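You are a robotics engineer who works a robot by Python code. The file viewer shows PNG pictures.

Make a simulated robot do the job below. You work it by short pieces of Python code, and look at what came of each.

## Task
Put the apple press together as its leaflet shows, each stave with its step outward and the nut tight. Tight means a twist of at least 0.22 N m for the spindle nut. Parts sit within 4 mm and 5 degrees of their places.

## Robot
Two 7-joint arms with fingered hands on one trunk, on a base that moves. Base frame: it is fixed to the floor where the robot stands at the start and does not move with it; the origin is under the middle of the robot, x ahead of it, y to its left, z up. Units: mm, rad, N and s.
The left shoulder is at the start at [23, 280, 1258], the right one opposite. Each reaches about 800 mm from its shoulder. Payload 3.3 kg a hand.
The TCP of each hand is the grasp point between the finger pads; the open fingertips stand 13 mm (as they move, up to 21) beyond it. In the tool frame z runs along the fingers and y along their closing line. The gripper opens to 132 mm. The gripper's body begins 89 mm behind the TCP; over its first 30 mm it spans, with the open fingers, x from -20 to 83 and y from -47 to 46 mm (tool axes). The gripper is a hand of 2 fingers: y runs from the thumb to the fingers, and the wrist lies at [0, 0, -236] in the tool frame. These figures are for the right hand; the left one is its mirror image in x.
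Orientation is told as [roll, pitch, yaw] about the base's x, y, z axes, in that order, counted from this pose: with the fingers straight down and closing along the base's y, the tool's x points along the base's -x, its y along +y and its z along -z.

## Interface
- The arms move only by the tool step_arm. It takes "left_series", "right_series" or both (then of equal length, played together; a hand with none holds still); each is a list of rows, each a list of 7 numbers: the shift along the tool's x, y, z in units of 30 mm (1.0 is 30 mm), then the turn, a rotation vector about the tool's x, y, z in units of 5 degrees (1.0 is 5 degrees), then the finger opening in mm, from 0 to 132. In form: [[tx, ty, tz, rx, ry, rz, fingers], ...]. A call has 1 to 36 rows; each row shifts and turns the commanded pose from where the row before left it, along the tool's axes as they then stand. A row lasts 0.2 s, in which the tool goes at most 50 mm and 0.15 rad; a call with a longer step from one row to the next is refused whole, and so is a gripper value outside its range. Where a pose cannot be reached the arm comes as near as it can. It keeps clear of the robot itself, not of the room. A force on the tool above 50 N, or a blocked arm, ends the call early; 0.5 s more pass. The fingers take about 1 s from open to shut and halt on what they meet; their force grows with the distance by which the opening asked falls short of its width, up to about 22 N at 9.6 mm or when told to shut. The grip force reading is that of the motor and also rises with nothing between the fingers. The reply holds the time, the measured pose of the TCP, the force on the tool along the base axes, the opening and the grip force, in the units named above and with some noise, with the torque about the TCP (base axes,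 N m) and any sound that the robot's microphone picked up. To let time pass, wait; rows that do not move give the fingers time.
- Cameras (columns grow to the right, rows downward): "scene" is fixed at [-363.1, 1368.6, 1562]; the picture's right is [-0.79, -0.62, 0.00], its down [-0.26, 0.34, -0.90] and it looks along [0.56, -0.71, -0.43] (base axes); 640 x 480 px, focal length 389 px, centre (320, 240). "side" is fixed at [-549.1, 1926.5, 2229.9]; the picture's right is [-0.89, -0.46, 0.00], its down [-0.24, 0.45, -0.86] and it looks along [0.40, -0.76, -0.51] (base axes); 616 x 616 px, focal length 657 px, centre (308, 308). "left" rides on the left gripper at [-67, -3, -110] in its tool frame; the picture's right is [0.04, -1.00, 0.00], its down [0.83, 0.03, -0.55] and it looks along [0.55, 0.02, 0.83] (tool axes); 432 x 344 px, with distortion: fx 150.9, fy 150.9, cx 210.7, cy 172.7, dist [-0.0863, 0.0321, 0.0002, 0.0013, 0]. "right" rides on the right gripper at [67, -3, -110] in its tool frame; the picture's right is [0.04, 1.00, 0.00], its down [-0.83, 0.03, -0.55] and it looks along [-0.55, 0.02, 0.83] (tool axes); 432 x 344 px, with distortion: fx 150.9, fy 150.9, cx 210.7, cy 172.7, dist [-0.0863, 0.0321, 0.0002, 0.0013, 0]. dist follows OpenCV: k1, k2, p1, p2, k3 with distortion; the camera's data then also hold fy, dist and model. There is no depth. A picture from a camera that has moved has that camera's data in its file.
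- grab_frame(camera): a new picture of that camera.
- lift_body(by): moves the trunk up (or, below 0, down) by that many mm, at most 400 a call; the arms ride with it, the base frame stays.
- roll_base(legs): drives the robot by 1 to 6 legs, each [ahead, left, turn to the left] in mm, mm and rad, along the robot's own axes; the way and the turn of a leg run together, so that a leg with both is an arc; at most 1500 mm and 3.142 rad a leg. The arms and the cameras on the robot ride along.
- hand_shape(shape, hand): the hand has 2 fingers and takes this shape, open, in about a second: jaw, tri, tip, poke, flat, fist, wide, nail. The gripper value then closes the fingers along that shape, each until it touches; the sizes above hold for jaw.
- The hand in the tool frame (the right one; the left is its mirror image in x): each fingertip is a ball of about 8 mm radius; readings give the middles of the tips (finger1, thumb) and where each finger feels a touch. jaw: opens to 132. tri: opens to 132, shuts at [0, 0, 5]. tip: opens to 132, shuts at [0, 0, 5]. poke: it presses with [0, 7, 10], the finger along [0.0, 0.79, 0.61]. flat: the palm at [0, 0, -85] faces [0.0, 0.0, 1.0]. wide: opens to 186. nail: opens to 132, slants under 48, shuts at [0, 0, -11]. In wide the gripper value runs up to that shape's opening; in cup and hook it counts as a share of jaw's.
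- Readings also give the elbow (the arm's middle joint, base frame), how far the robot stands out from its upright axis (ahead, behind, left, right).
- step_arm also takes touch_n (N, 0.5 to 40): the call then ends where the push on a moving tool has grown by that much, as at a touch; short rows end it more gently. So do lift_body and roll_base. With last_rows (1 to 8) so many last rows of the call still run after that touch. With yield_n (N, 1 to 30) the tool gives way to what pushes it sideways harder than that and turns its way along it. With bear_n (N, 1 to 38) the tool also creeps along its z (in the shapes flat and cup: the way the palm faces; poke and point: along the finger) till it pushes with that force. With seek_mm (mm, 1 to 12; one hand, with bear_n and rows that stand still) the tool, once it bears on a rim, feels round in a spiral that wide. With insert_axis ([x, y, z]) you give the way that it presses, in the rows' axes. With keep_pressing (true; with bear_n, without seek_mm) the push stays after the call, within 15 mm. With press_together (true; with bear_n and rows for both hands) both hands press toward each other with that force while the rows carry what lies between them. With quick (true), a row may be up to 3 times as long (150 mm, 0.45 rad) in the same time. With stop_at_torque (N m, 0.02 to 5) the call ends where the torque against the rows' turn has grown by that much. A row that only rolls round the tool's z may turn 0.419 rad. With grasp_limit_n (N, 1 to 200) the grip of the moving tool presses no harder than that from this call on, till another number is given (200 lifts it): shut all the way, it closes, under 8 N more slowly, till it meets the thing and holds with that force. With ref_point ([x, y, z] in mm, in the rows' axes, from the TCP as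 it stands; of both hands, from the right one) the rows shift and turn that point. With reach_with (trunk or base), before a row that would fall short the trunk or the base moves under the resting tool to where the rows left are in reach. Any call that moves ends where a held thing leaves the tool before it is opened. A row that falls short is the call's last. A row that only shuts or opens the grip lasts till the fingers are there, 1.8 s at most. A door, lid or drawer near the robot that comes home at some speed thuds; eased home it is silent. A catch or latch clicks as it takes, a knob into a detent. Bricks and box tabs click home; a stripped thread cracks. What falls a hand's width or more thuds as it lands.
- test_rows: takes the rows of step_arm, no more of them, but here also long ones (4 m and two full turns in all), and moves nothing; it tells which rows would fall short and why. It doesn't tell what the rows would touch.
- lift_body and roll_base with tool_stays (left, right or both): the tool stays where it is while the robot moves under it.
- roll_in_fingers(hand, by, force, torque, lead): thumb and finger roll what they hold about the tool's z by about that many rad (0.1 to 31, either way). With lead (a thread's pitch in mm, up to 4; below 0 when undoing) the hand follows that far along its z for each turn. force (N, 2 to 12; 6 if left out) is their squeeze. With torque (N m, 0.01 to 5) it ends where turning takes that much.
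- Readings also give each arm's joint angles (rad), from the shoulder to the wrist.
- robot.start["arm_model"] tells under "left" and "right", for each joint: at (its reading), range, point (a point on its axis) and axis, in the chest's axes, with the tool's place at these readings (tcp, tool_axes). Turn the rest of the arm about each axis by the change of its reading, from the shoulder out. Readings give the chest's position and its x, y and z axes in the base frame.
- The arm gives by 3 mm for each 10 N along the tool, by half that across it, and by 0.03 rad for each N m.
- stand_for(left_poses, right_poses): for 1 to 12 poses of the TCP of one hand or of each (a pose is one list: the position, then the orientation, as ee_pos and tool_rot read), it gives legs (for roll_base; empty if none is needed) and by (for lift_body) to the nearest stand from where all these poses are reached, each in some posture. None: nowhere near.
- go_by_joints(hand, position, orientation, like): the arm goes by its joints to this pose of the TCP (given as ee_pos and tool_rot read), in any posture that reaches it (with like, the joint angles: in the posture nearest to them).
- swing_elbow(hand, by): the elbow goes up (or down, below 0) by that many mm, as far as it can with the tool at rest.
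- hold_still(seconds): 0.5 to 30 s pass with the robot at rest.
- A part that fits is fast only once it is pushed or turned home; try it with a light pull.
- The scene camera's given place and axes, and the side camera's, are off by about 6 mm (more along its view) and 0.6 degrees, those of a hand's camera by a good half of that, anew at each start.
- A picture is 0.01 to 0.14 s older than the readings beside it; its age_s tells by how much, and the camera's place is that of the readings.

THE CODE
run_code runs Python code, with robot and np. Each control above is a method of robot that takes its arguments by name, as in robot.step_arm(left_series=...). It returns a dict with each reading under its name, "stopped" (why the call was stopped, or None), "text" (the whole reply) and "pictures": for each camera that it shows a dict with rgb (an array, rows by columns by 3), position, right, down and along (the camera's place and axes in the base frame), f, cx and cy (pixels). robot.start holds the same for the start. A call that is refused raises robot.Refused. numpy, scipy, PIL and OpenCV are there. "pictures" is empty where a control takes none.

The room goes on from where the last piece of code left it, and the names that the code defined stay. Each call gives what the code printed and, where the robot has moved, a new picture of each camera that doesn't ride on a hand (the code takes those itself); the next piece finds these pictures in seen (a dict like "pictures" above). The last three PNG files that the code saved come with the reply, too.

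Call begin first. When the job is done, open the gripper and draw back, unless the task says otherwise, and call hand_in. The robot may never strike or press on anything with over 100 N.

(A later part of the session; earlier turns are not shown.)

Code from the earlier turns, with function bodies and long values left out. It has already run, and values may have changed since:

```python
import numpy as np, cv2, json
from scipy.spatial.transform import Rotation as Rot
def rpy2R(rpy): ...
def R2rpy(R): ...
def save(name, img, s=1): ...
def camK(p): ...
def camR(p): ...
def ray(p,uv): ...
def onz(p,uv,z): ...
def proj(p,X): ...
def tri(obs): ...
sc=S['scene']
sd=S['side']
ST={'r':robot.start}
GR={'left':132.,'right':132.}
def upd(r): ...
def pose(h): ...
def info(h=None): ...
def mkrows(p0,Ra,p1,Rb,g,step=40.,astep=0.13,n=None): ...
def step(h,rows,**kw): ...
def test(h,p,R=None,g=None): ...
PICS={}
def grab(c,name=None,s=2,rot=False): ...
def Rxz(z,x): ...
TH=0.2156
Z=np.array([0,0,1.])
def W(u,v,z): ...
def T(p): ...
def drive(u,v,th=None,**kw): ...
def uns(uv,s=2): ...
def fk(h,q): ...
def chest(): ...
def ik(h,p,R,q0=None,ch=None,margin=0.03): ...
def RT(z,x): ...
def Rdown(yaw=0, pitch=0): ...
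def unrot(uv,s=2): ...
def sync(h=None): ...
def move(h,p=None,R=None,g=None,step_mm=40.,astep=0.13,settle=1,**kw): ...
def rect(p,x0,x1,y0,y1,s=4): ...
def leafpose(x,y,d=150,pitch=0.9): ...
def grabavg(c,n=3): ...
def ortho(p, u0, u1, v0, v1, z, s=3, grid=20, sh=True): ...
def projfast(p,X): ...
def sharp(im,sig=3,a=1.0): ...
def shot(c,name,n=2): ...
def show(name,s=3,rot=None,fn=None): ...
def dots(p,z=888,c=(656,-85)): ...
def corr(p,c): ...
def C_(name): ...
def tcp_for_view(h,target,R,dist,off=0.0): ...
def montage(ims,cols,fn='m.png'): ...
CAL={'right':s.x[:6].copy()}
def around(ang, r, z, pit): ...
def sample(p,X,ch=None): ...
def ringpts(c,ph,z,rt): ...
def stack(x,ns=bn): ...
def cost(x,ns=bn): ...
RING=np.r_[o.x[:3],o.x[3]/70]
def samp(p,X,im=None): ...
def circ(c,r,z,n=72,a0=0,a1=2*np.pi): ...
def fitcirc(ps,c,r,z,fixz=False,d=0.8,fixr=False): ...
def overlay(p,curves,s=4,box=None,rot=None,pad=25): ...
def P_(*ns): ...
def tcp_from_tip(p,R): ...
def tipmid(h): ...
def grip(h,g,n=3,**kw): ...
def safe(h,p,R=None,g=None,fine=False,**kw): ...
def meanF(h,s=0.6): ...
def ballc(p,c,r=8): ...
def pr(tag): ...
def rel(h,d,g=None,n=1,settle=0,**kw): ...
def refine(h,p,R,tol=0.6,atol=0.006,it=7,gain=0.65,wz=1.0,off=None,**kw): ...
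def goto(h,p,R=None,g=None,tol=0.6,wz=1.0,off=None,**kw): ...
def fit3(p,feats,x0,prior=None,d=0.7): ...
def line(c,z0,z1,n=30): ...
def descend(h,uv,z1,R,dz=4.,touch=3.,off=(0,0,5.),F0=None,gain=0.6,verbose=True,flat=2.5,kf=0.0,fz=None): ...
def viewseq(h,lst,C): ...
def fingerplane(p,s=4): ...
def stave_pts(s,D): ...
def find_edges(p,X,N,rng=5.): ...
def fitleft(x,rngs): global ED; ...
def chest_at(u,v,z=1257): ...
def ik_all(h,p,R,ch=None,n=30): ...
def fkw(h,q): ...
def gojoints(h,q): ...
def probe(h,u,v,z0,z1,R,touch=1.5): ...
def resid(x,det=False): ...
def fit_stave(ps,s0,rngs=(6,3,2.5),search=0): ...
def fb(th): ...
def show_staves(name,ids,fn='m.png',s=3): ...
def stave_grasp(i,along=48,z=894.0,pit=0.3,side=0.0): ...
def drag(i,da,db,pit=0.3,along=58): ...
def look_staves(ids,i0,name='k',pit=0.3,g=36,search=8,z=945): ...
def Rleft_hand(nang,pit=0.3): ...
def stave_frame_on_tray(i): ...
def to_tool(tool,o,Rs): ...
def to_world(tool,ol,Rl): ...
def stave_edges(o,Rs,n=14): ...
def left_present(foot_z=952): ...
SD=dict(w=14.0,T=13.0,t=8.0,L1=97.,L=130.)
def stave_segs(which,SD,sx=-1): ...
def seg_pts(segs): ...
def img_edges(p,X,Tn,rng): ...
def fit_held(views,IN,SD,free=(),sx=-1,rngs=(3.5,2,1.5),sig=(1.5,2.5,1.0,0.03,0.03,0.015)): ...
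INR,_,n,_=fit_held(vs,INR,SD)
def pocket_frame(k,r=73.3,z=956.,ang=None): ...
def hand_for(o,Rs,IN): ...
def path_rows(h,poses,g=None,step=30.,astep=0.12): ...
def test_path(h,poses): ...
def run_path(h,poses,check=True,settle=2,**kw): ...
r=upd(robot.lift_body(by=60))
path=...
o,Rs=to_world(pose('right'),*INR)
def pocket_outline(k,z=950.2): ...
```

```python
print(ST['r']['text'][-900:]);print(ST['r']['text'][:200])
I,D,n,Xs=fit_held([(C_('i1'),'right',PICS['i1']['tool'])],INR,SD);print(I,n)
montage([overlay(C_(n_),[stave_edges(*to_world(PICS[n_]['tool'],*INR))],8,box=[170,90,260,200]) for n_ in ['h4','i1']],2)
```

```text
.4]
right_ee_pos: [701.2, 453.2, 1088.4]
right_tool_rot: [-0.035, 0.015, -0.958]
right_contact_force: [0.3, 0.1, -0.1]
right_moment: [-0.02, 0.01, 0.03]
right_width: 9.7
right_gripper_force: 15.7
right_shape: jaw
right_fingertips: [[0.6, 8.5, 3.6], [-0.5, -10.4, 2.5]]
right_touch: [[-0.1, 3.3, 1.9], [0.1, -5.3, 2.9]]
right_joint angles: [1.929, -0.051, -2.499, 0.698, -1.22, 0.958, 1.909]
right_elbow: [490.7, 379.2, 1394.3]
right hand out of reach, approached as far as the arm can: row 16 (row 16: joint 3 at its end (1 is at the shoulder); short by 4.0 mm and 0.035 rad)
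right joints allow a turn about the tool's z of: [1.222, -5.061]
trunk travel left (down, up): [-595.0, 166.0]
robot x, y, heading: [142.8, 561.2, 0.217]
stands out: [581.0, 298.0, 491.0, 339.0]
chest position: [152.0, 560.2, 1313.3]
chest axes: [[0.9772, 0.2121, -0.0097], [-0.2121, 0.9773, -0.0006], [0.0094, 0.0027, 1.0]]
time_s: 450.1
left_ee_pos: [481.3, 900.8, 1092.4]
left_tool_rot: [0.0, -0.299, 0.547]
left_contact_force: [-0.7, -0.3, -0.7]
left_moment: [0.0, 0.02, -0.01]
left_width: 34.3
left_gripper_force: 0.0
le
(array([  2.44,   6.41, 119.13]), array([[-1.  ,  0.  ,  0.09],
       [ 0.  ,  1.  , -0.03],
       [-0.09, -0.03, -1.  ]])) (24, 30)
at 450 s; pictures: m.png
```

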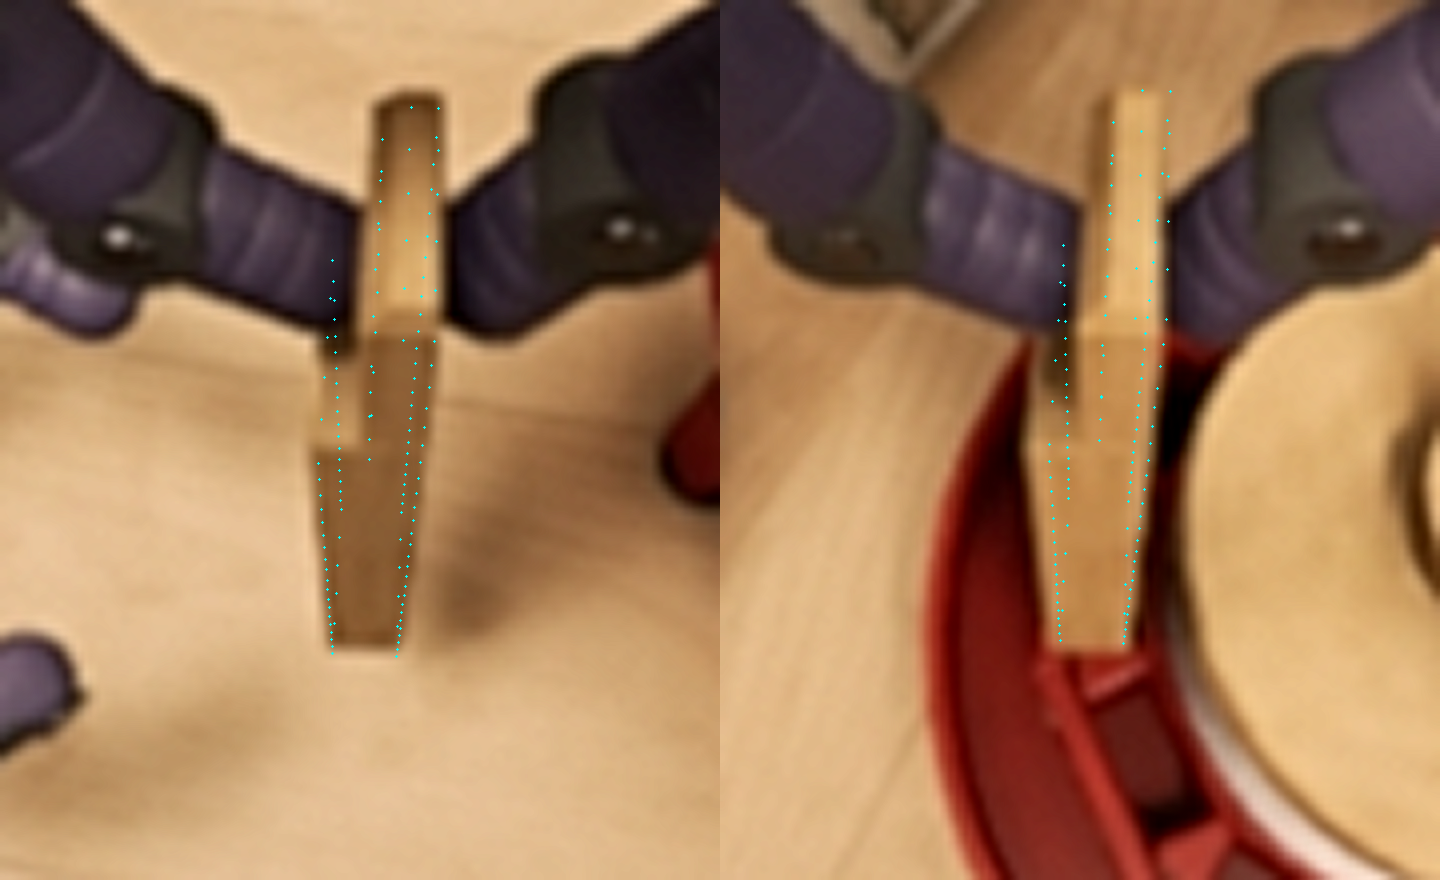

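```python
rel_={}
for h in ('left','right'):
    L_=[(p['tool'][1].T@(np.array(p['position'])-p['tool'][0]),p['tool'][1].T@camR(p).T) for n,p in PICS.items() if p.get('hand')==h]
    rel_[h]=(np.median([a for a,b in L_],0),Rot.from_rotvec(np.median([Rot.from_matrix(L_[0][1].T@b).as_rotvec() for a,b in L_],0)).as_matrix());rel_[h]=(rel_[h][0],L_[0][1]@rel_[h][1]);print(rel_[h][0],np.round(rel_[h][1],4))
CIT=rel_
src=r'''
def shot(c,name,n=2,hold=True):
    if hold: upd(robot.hold_still(seconds=0.5))
    ps=[robot.grab_frame(camera=c)['pictures'][c] for i in range(n)]
    p=dict(ps[-1]);p['rgb']=np.mean([q['rgb'].astype(float) for q in ps],0).round().astype(np.uint8)
    p['hand']=c
    if c in ('left','right'):
        R=camR(p).T@CIT[c][1].T;p['tool']=(np.array(p['position'])-R@CIT[c][0],R)
    p['base']=ST['r']['robot x, y, heading'];p['both']={h:pose(h) for h in ('left','right')}
    PICS[name]=p;return p
'''
open('lib18.py','w').write(src); exec(src)
rel('right',(0,0,6),n=2,settle=2)
drive(279,512,TH+0.03)
o,Rs=to_world(pose('right'),*INR);print(T(o))
path=[hand_for(*pocket_frame(k,r,970),INR) for k,r in [(1,82),(0.5,80),(0,77)]]
print(test_path('right',path))
```

```text
[ -67.89   -1.68 -110.97] [[ 0.04  0.83  0.55]
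 [-1.    0.03  0.02]
 [ 0.   -0.55  0.83]]
[  67.02   -2.33 -109.9 ] [[ 0.04 -0.83 -0.55]
 [ 1.    0.03  0.02]
 [ 0.   -0.55  0.83]]
base uv [277.94 507.18] 0.243 None
[810.4  304.21 974.64]
every row is in reach
right fingertips at the last pose, as now bent (base frame): [[723.0, 411.0, 1087.0], [704.0, 410.0, 1087.0]]
at 452 s; pictures: scene, side
```

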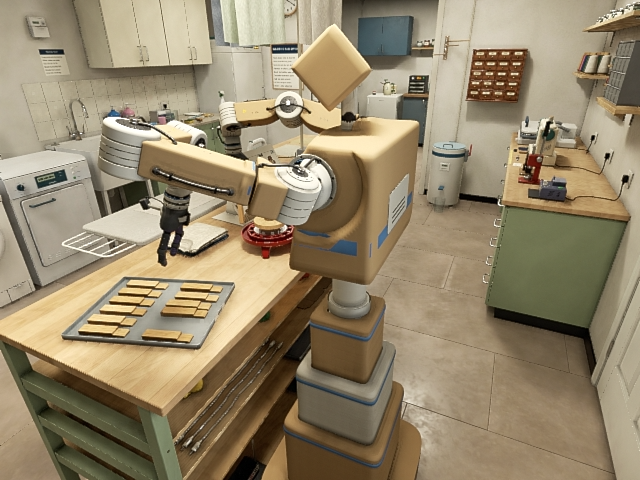

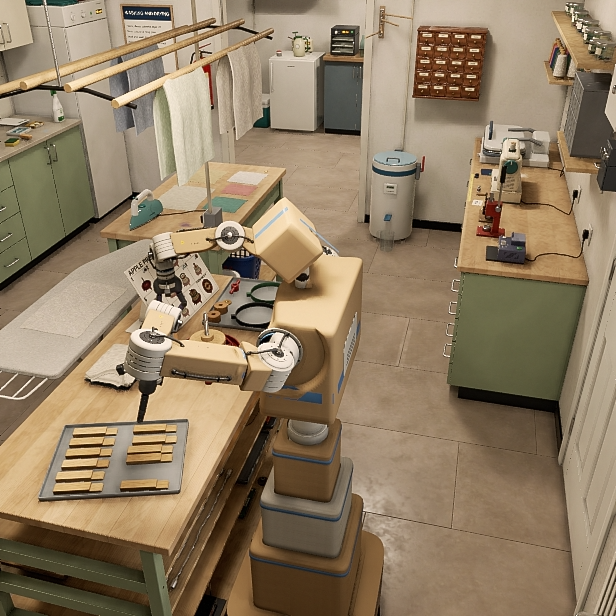

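```python
run_path('right',path,step=8,astep=0.07)
p,R=hand_for(*pocket_frame(0,73.3,958),INR)
goto('right',p,R,off=INR[0],tol=0.6,wz=0.3,step_mm=5)
shot('right','i2');o,Rs=to_world(pose('right'),*INR)
def perr(k,IN):
    o,Rs=to_world(pose('right'),*IN);po,Rp=pocket_frame(k,z=950.2);return Rp.T@(o-po),Rot.from_matrix(Rp.T@Rs).as_rotvec()
print(perr(0,INR))
def foot_outline(o,Rs):
    P=[(x,y,2) for x in np.linspace(-14,14,10) for y in (-6.8,6.8)]+[(x,y,2) for x in (-14,14) for y in np.linspace(-6.8,6.8,6)]
    return o+np.array(P)@Rs.T
def show_ins(name,k,fn='m.png'):
    im=overlay(C_(name),[np.vstack([pocket_outline(kk) for kk in (k,k+1,k+2,k+3)]),foot_outline(*to_world(PICS[name]['tool'],*INR))],9,box=[150,40,260,150])
    if fn: save(fn,im)
    return im
show_ins('i2',0);info('right')
```

```text
(array([-0.63, -0.59,  7.35]), array([0.  , 0.01, 0.  ]))
right pos [710.8, 409.7, 1077.7] rot [-0.032, 0.014, -1.526] F [0.4, -0.9, -0.7] M [0.02, 0.01, -0.03] w 9.7 gf 16.0 q [1.95, 0.281, -2.169, 1.04, -1.337, 0.585, 2.482]
t 461.1 base [162.9, 554.9, 0.243] chest [172.4, 557.0, 1312.8] stopped None
at 461 s; pictures: scene, side, m.png
```

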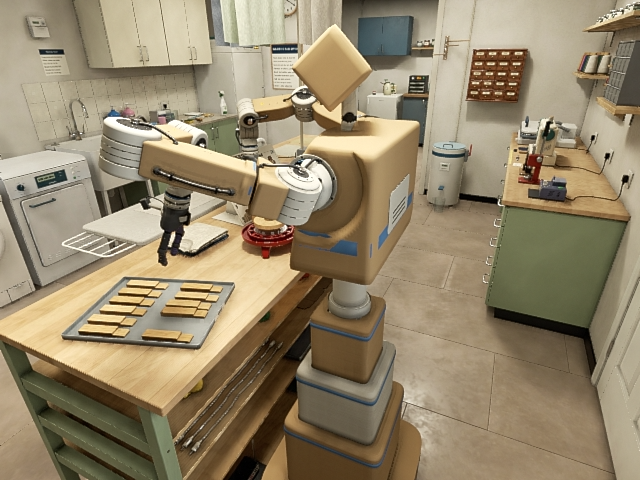

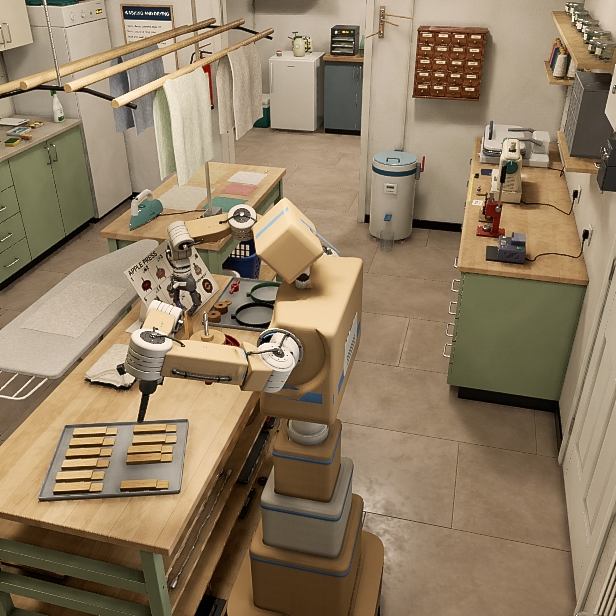

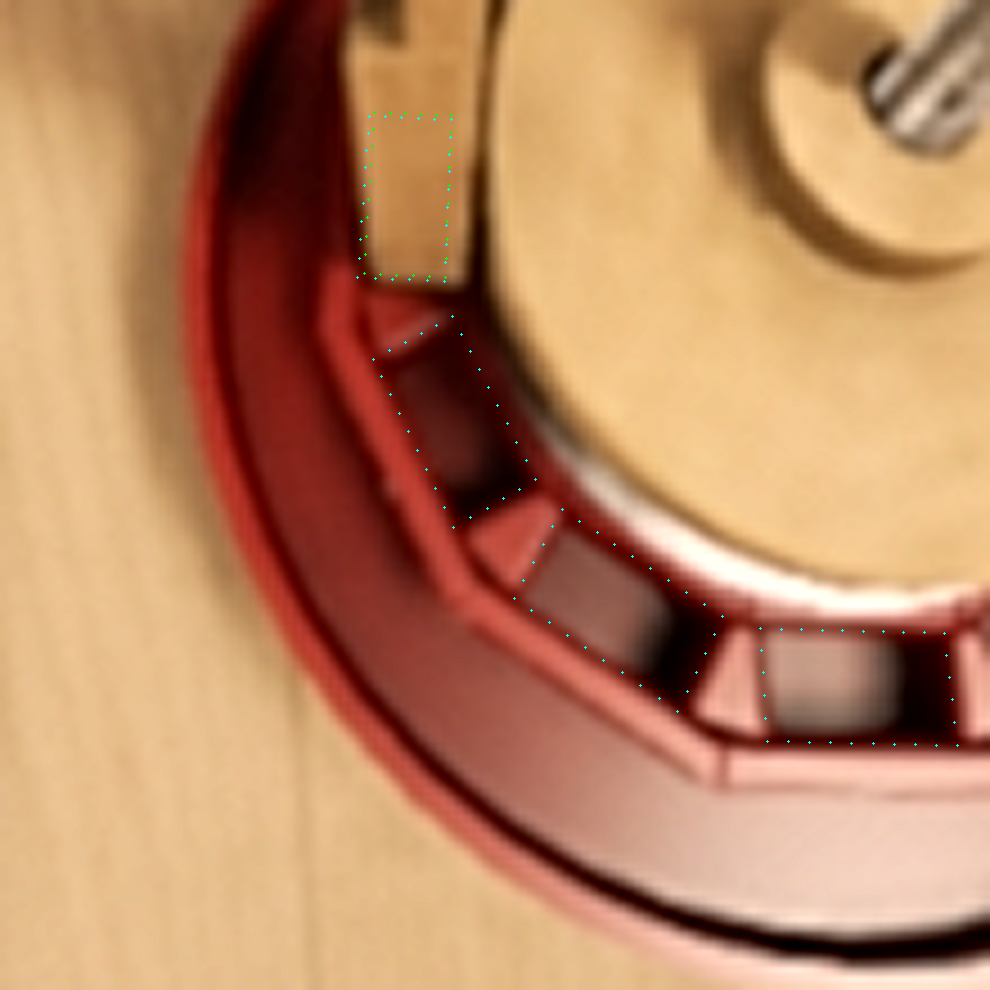

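```python
src=open('lib16.py').read().replace("im=np.sqrt(p['rgb'].astype(np.float32))","im=30*(p['rgb'].astype(np.float32)/255)**GAM");exec(src);open('lib16.py','w').write(src)
SD['T']=13.6;SD['w']=13.85
for n_ in ['h4','i1']:
    p=PICS[n_];R=camR(p).T@CIT['right'][1].T;t=(np.array(p['position'])-R@CIT['right'][0],R);print(n_,t[0]-p['tool'][0],Rot.from_matrix(R@p['tool'][1].T).as_rotvec()*1000);p['tool']=t
print(PICS['i2']['tool'][0]-pose('right')[0])
for GAM in (0.5,1.0,1.6,2.2):
    for n_ in ['h4','i1','i2']:
        I,D,n,Xs=fit_held([(C_(n_),'right',PICS[n_]['tool'])],INR,SD,free=('T',),sig=(1,2.5,0.5,0.03,0.01,0.01));print(GAM,n_,I[0],np.round(I[1][:,2]*1000),round(D['T'],2),n)
```

```text
h4 [ 1.01  1.17 -0.02] [ 1.19  0.9  -2.77]
i1 [ 0.95  1.97 -0.07] [ 2.24 -1.76  1.74]
[-0.37  1.13  0.14]
0.5 h4 [  0.15   4.95 120.04] [   3.  -33. -999.] 13.79 (30, 30)
0.5 i1 [  1.13   4.24 120.16] [    1.   -24. -1000.] 15.86 (29, 30)
0.5 i2 [  1.04   1.6  120.18] [   -6.     4. -1000.] 17.52 (27, 30)
1.0 h4 [  0.34   4.93 120.08] [   4.  -31. -999.] 13.87 (30, 30)
1.0 i1 [  0.8    4.14 120.15] [    1.   -23. -1000.] 14.9 (30, 30)
1.0 i2 [  0.5    1.47 120.2 ] [   -1.     2. -1000.] 16.82 (21, 27)
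1.6 h4 [  0.57   4.93 120.11] [    4.   -31. -1000.] 13.93 (30, 30)
1.6 i1 [  0.5    4.11 120.14] [    2.   -23. -1000.] 14.36 (30, 30)
1.6 i2 [  0.07   3.51 120.17] [    8.   -21. -1000.] 14.72 (21, 28)
2.2 h4 [  0.78   4.95 120.13] [    4.   -30. -1000.] 13.98 (30, 30)
2.2 i1 [  0.38   4.11 120.13] [    2.   -23. -1000.] 14.08 (29, 30)
2.2 i2 [ -0.07   3.56 120.16] [    6.   -19. -1000.] 14.21 (24, 27)
at 461 s; pictures: none, as the robot has not moved
```

```python
GAM=2.2;SD['T']=14.;SD['w']=14.
def campose(h):
    p=robot.grab_frame(camera=h)['pictures'][h];R=camR(p).T@CIT[h][1].T;return np.array(p['position'])-R@CIT[h][0],R,p
p0,R0_,pic0=campose('right');e0=pose('right')
def ringfit(p,x0=None):
    # true shift of the ring as seen in this picture
    q=corr(dict(p),CAL['right']);im=(q['rgb'].astype(np.float32)/255)
    return ortho(q,700,800,290,360,950,4,grid=0,sh=False).astype(np.float32)[...,0]
ref=ringfit(pic0);cum=np.zeros(3)
for d in [(0,0,2),(0,0,2),(1,0,0),(1,0,0),(0,1,0),(0,-1,0),(-1,0,0),(-1,0,0),(0,0,-2),(0,0,-2)]:
    rel('right',d,settle=3);cum+=d
    p,R,pic=campose('right');e=pose('right');im=ringfit(pic)
    M=np.eye(2,3,dtype=np.float32);mask=np.zeros(im.shape,np.uint8);mask[:,:]=1
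    cc,M=cv2.findTransformECC(ref[130:,:140],im[130:,:140],M,cv2.MOTION_TRANSLATION)
    print(cum,'ee',T(e[0]-e0[0]),np.round(Rot.from_matrix(e[1]@e0[1].T).as_rotvec()*1000),'cam',T(p-p0),np.round(Rot.from_matrix(R@R0_.T).as_rotvec()*1000),'ring shift',-M[::-1,2]/4,ST['r']['right_joint angles'][:4])
```

```text
[0. 0. 2.] ee [-0.11  1.36  1.6 ] [0. 0. 0.] cam [ 0.62 -0.47  0.58] [-3.  3. -1.] ring shift [ 0.1  -1.06] [1.951, 0.279, -2.169, 1.037]
[0. 0. 4.] ee [0.73 0.05 2.8 ] [0. 0. 0.] cam [-0.2  -0.14  4.  ] [-2.  1. -2.] ring shift [-0.64  0.14] [1.957, 0.279, -2.171, 1.037]
[1. 0. 4.] ee [ 0.11 -0.43  4.2 ] [0. 0. 0.] cam [ 2.63 -0.88  2.62] [-2.  0. -1.] ring shift [ 2.07 -0.37] [1.955, 0.278, -2.173, 1.03]
[2. 0. 4.] ee [0.67 1.18 3.  ] [0. 0. 0.] cam [ 3.04 -0.45  2.57] [-3. -0. -1.] ring shift [ 1.77 -0.92] [1.953, 0.271, -2.176, 1.019]
[2. 1. 4.] ee [2.89 1.52 2.7 ] [0. 0. 0.] cam [ 1.62 -0.12  3.2 ] [-2.  1. -1.] ring shift [-0.57 -1.01] [1.953, 0.267, -2.178, 1.016]
[2. 0. 4.] ee [ 1.68 -0.27  4.7 ] [0. 0. 0.] cam [ 2.   -0.9   3.35] [-2.  1. -2.] ring shift [ 0.23 -0.28] [1.953, 0.272, -2.176, 1.019]
[1. 0. 4.] ee [-0.09 -0.9   4.5 ] [0. 0. 0.] cam [ 1.19 -1.03  3.64] [-2.  1. -2.] ring shift [ 0.26 -0.35] [1.957, 0.276, -2.175, 1.026]
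[0. 0. 4.] ee [ 1.6  -0.66  4.  ] [0. 0. 0.] cam [ 1.09 -0.3   3.19] [-1.  1. -2.] ring shift [-0.17 -0.21] [1.955, 0.272, -2.175, 1.021]
[0. 0. 2.] ee [ 0.52 -0.42  2.9 ] [0. 0. 0.] cam [ 1.31 -0.08  2.12] [-2.  1. -1.] ring shift [ 0.37 -0.05] [1.951, 0.278, -2.169, 1.03]
[0. 0. 0.] ee [1.18 1.18 0.  ] [0. 0. 0.] cam [ 1.59 -0.69 -1.53] [-1.  3. -2.] ring shift [ 0.7  -0.95] [1.946, 0.278, -2.169, 1.03]
at 470 s; pictures: scene, side
```

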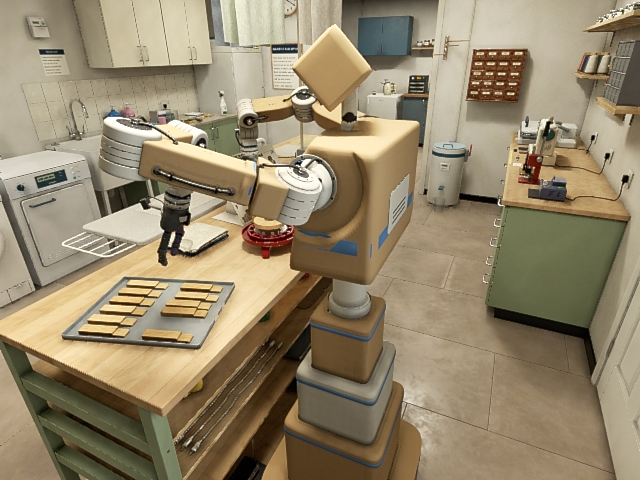

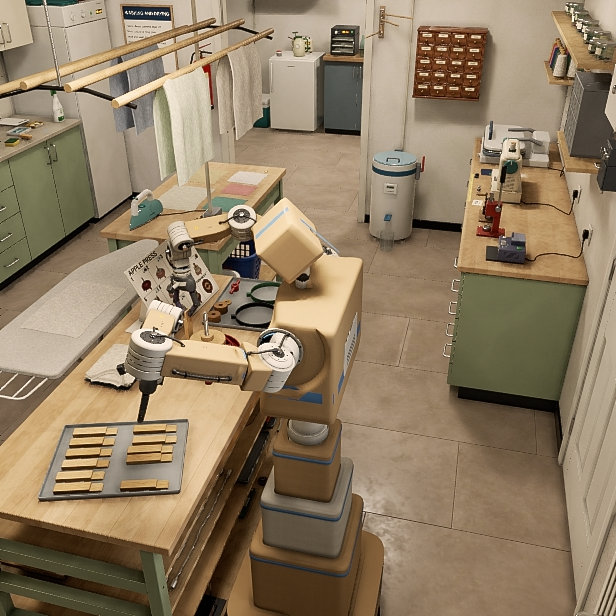

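```python
src=r'''
EST={};PAIRS={'left':[],'right':[]}
def raw(h):
    r=ST['r'];return np.array(r[h+'_ee_pos'],float), rpy2R(r[h+'_tool_rot'])
def reset(h,var=2.0):
    p,R=raw(h);EST[h]=dict(p=p,R=R,P=var,Q=0.004**2,last=None,lastc=None,lastr=None)
def pose(h): return EST[h]['p'].copy(),EST[h]['R'].copy()
def upd(r):
    if 'left_ee_pos' in r: ST['r']=r
    return r
def kal(h,p,R,vp,vr):
    E=EST[h]
    if p is not None:
        if np.linalg.norm(p-E['p'])>4.5: E['P']+=9
        K=E['P']/(E['P']+vp);E['p']=E['p']+K*(p-E['p']);E['P']*=1-K
    if R is not None:
        rv=Rot.from_matrix(R@E['R'].T).as_rotvec()
        if np.linalg.norm(rv)>0.018: E['Q']+=0.02**2
        K=E['Q']/(E['Q']+vr);E['R']=Rot.from_rotvec(K*rv).as_matrix()@E['R'];E['Q']*=1-K
def observe(h,cam=True,pic=None):
    E=EST[h];p,R=raw(h);new=E['last'] is None or np.linalg.norm(p-E['last'])>0.35
    if new: kal(h,p,None,0.8**2,0);E['last']=p
    if E['lastr'] is None or Rot.from_matrix(R@E['lastr'].T).magnitude()>0.0016: kal(h,None,R,0,0.003**2);E['lastr']=R
    if cam:
        q=pic or robot.grab_frame(camera=h)['pictures'][h];Rc=camR(q).T@CIT[h][1].T;pc=np.array(q['position'])-Rc@CIT[h][0]
        if E['lastc'] is None or np.linalg.norm(pc-E['lastc'])>0.35:
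            kal(h,pc,Rc,0.8**2,0.0015**2);E['lastc']=pc
            if new: PAIRS[h].append(np.r_[Rc.T@(p-pc),Rot.from_matrix(Rc.T@R).as_rotvec()])
def integrate(h,rows):
    E=EST[h];dist=0;ang=0
    for row in rows:
        d=np.array(row[:3])*30;rv=np.array(row[3:6])*np.radians(5)
        E['p']=E['p']+E['R']@d;E['R']=E['R']@Rot.from_rotvec(rv).as_matrix();dist+=np.linalg.norm(d);ang+=np.linalg.norm(rv)
    if dist+ang>0:
        E['P']+=min(1.0,0.008*dist+1.0*ang)**2+0.12**2;E['Q']+=min(0.004,1.5e-5*dist+0.004*ang)**2+0.0003**2
def call(**kw):
    r=upd(robot.step_arm(**kw))
    for h in ('left','right'):
        rows=kw.get(h+'_series')
        if rows is None: continue
        GR[h]=rows[-1][6]
        if r['stopped'] or 'out of reach' in r['text'] or kw.get('bear_n') or kw.get('yield_n'):
            E=dict(EST[h]);reset(h,0.8)
            if 'out of reach' in r['text']: print([l for l in r['text'].split('\n') if 'out of reach' in l]);r['stopped']=r['stopped'] or 'out of reach'
            elif all(abs(x)<0.05 for row in rows for x in row[3:6]) and Rot.from_matrix(E['R'].T@EST[h]['R']).magnitude()<0.012: EST[h]['R']=E['R'];EST[h]['Q']=E['Q']+0.001**2
        else: integrate(h,rows)
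    return r
def step(h,rows,quiet=False,**kw):
    for i in range(0,len(rows),36):
        r=call(**{h+'_series':rows[i:i+36]},**kw)
        if r['stopped']:
            if not quiet: print('STOPPED:',r['stopped'])
            break
    return r
def hold(s=0.5): return upd(robot.hold_still(seconds=s))
def move(h,p=None,R=None,g=None,step_mm=35.,astep=0.12,settle=1,**kw):
    p0,Ra=pose(h)
    if R is None: R=Ra
    if p is None: p=p0
    if g is None: g=GR[h]
    r=step(h,mkrows(p0,Ra,p,R,g,step_mm,astep)+[[0,0,0,0,0,0,g]]*settle,**kw)
    if settle>=3 and not r['stopped']: observe(h,cam=False)
    e=np.linalg.norm(raw(h)[0]-p)
    if e>8 and not r['stopped']: print('OFF',T(raw(h)[0]-np.array(p)))
    return r
def refine(h,p,R,n=3,**kw):
    for i in range(n):
        observe(h);dz=[1.5,0.7,1.5,0.7,1.5,0.7,1.5,0.7][i] if i<n-1 else 0
        r=move(h,np.array(p)+Z*dz,R,settle=2)
        if r['stopped']: break
    observe(h);return r
def goto(h,p,R=None,g=None,n=3,**kw):
    if R is None: R=pose(h)[1]
    r=move(h,np.array(p)+Z*0.7,R,g,settle=4,**kw)
    if r['stopped']: return r
    return refine(h,p,R,n)
def shot(c,name,n=2,wait=True):
    if wait: hold()
    ps=[robot.grab_frame(camera=c)['pictures'][c] for i in range(n)]
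    p=dict(ps[-1]);p['rgb']=np.mean([q['rgb'].astype(float) for q in ps],0).round().astype(np.uint8)
    p['hand']=c
    if c in ('left','right'):
        observe(c,pic=ps[-1]);pt,R=pose(c)
        p['position']=pt+R@CIT[c][0];p['right'],p['down'],p['along']=(R@CIT[c][1]).T;p['tool']=(pt,R)
    p['both']={h:pose(h) for h in ('left','right')}
    PICS[name]=p;return p
_drive=drive if '_drive' not in globals() else _drive
def drive(u,v,th=None,**kw):
    r=_drive(u,v,th,**kw);hold();reset('left');reset('right');return r
def lift(by,**kw):
    r=upd(robot.lift_body(by=by,**kw));hold();reset('left');reset('right');return r
'''
open('lib19.py','w').write(src); exec(src)
hold();reset('left');reset('right')
INR,D,n,Xs=fit_held([(C_(n_),'right',PICS[n_]['tool']) for n_ in ['i1','i2']],INR,SD,sig=(1,2.5,0.5,0.03,0.01,0.01));print(INR,n)
p,R=hand_for(*pocket_frame(0,73.3,956),INR)
goto('right',p,R,n=6,step_mm=5)
shot('right','i3');print(perr(0,INR),EST['right']['P']**.5);show_ins('i3',0)
print(np.mean(PAIRS['right'],0),np.std(PAIRS['right'],0))
```

```text
(array([  0.03,   3.86, 120.13]), array([[-1.  ,  0.  ,  0.  ],
       [ 0.  ,  1.  , -0.02],
       [-0.  , -0.02, -1.  ]])) (55, 56)
(array([-0.08, -0.  ,  5.6 ]), array([-0.,  0.,  0.])) 0.2610429694563241
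[-0.74  0.23  0.02  0.    0.   -0.  ] [0.88 0.61 0.55 0.   0.   0.  ]
at 477 s; pictures: scene, side, m.png
```

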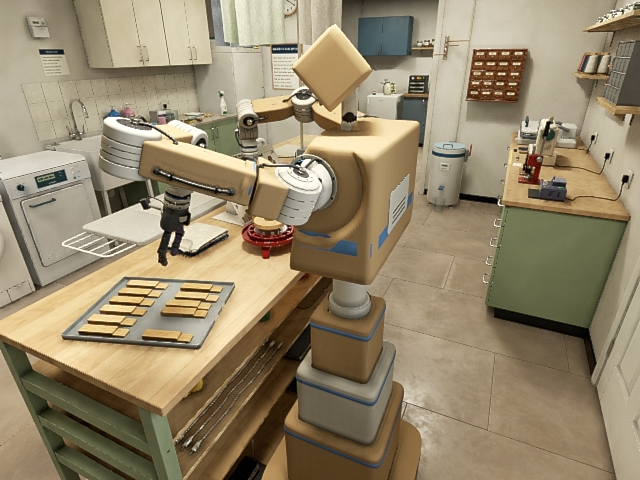

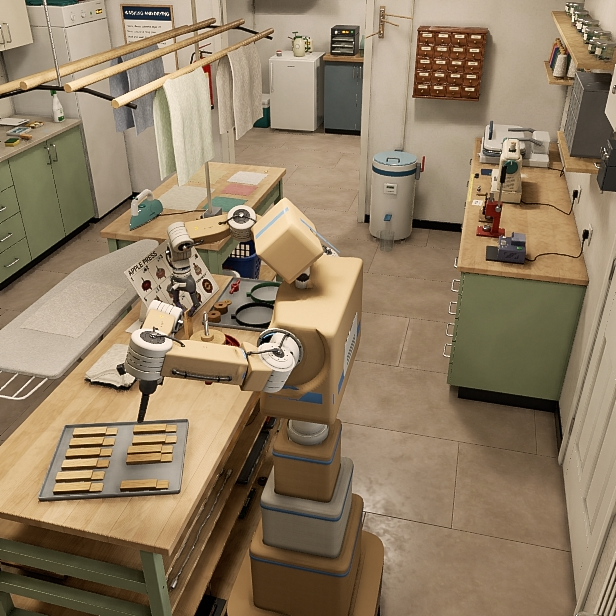

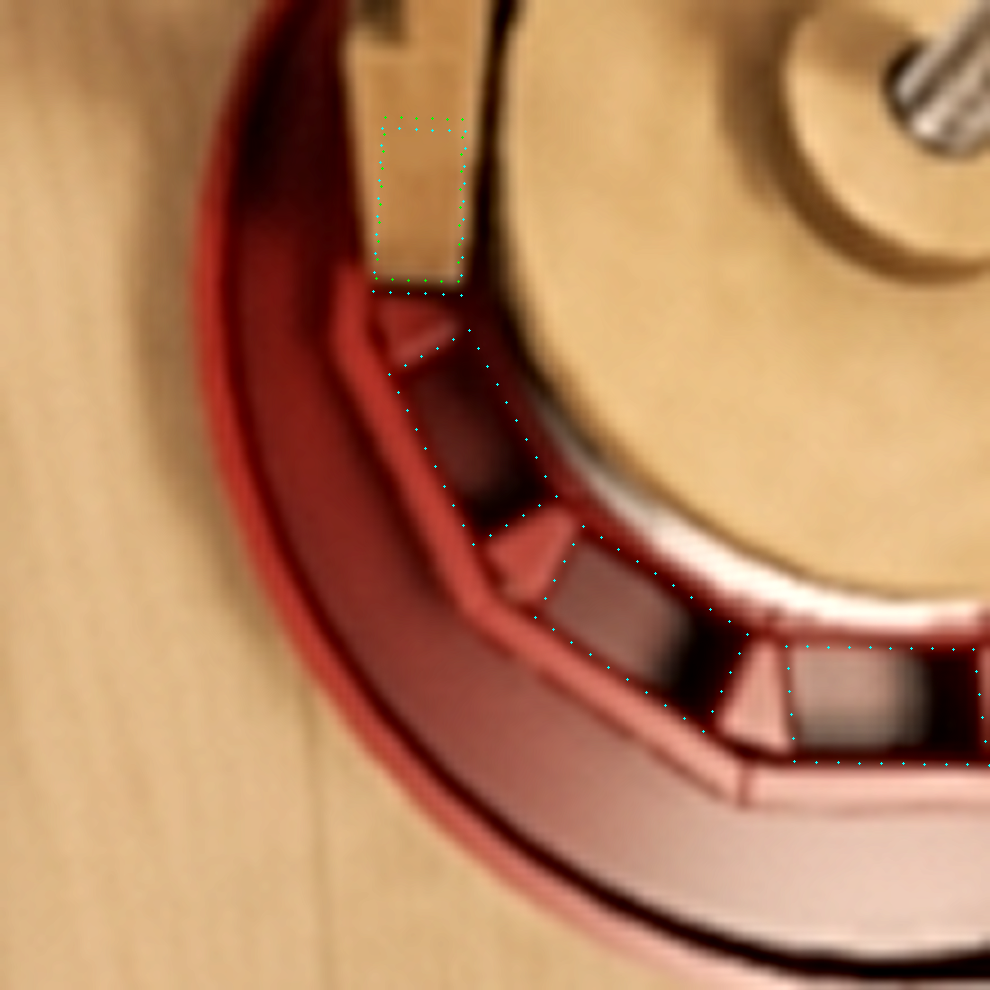

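```python
def down(h,dz,touch=2.5,per=1.5):
    p0,Ra=pose(h);n=int(np.ceil(dz/per))
    return step(h,mkrows(p0,Ra,p0-Z*dz,Ra,GR[h],n=n),touch_n=touch,quiet=True)
F0=meanF('right')
r=down('right',34);print(r['stopped'],T(r['right_contact_force']))
shot('right','i4');print(perr(0,INR),meanF('right')-F0,ST['r']['right_touch'])
show('i4')
```

```text
stopped in row 21 (right hand): the force on the tool changed by as much as was asked; the commanded pose now lies on the row's line, as far along as the tool got [-0.71 -0.46  0.9 ]
(array([ -0.31,  -0.15, -22.52]), array([-0.,  0.,  0.])) [0.13 0.59 1.78] [[0.3, 2.9, 2.9], [-0.1, -5.0, 3.5]]
at 483 s; pictures: scene, side, i4.png
```

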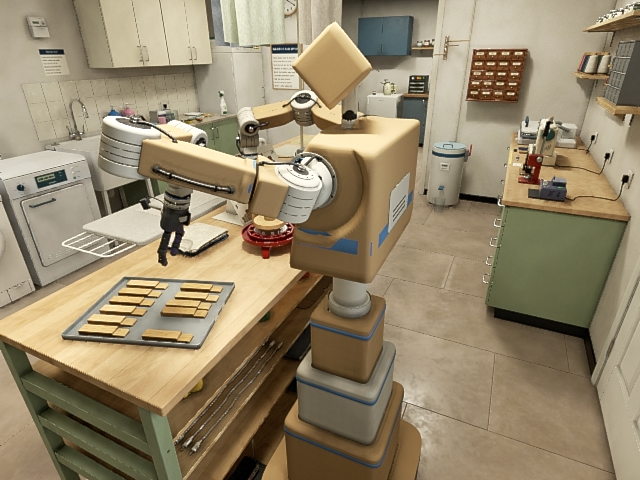

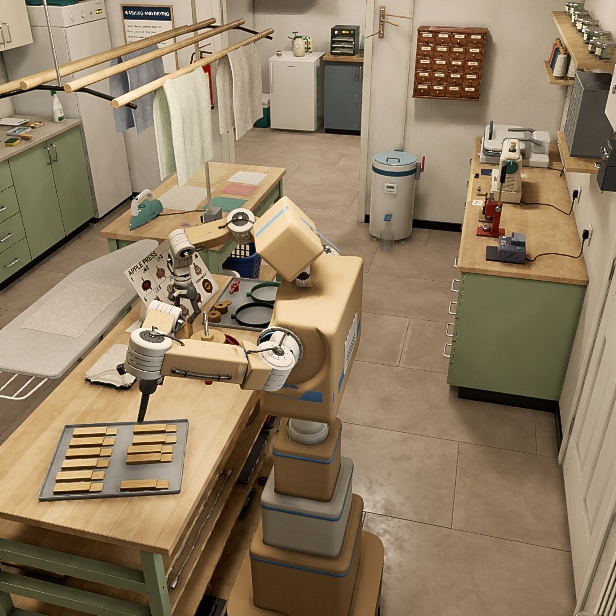

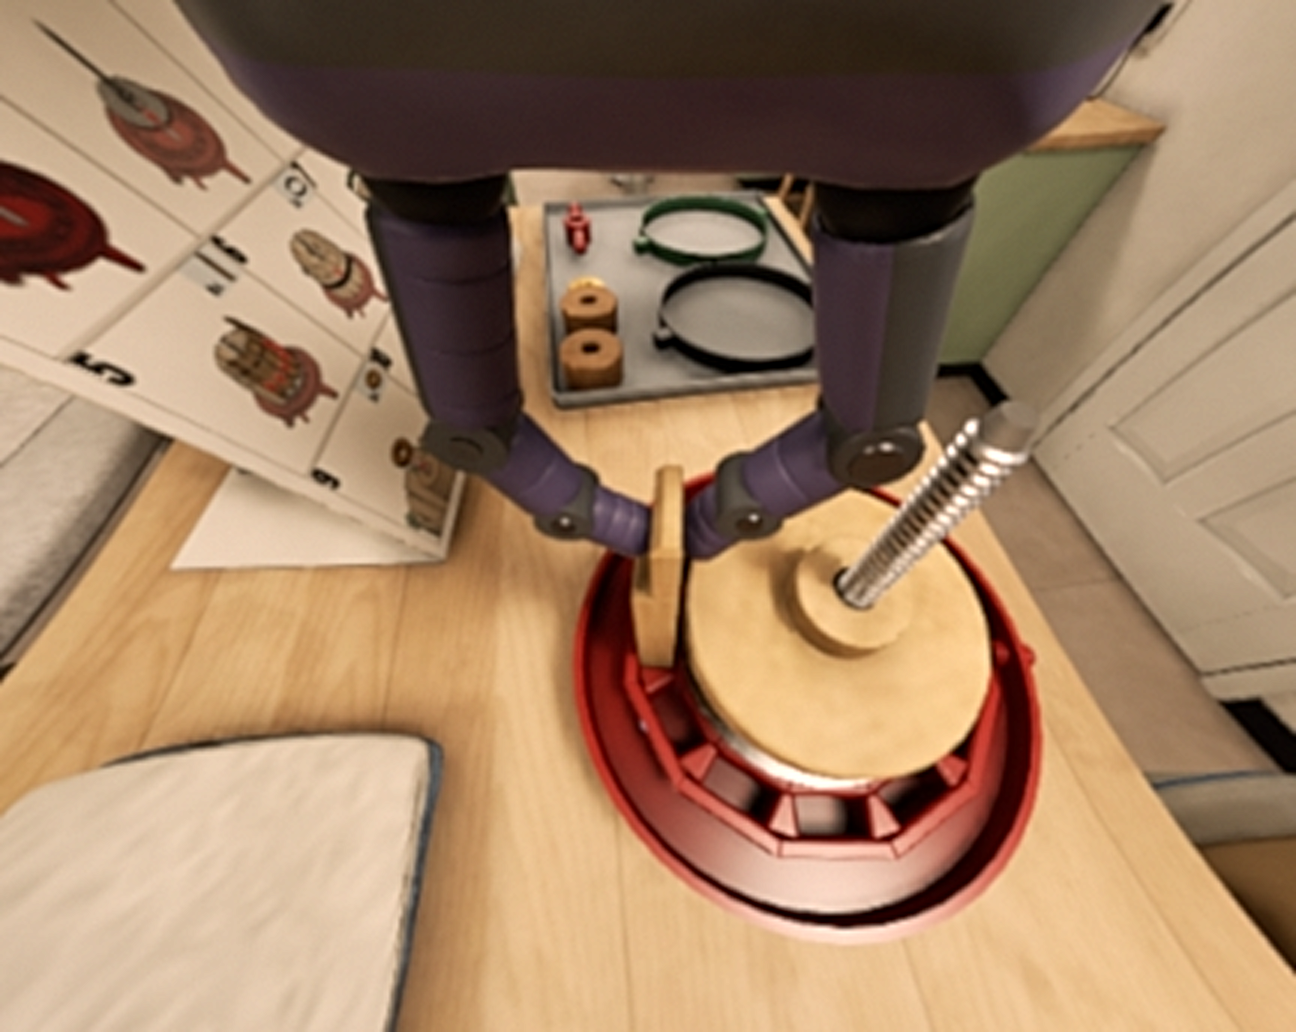

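```python
src=r'''
def ring_pose(k,r,z):
    a=RING[3]+k*np.pi/6;return W(RING[0]+r*np.cos(a),RING[1]+r*np.sin(a),z),Rdown(a-np.pi/2)
def release_and_leave(k):
    step('right',[[0,0,0,0,0,0,g] for g in (6,10,14,18,22,22)])
    p,R=pose('right');move('right',p+Z*20,R,step_mm=4,settle=0);r=move('right',p+Z*42,R,step_mm=10,settle=1)
    if r['stopped']: raise RuntimeError(r['stopped'])
    shot('right','after%d'%k)
    ks=list(np.arange(k+1,3.6,1.)) if k<4 else list(np.arange(k-1,4.4,-1.))
    path=[ring_pose(kk,74,1092) for kk in ks]+[ring_pose(4,100,1105)]
    run_path('right',path,step=20,astep=0.12,settle=0)
'''
open('lib20.py','w').write(src); exec(src)
release_and_leave(0)
show('after0');info('right')
```

```text
right pos [585.0, 491.0, 1105.4] rot [0.0, -0.001, 0.571] F [-0.5, 0.2, 1.4] M [0.01, -0.01, -0.03] w 22.1 gf 0.0 q [2.246, 0.218, -2.211, 1.78, -0.977, 0.539, 1.185]
t 493.1 base [162.9, 554.9, 0.243] chest [172.6, 557.6, 1317.0] stopped None
at 493 s; pictures: scene, side, after0.png
```

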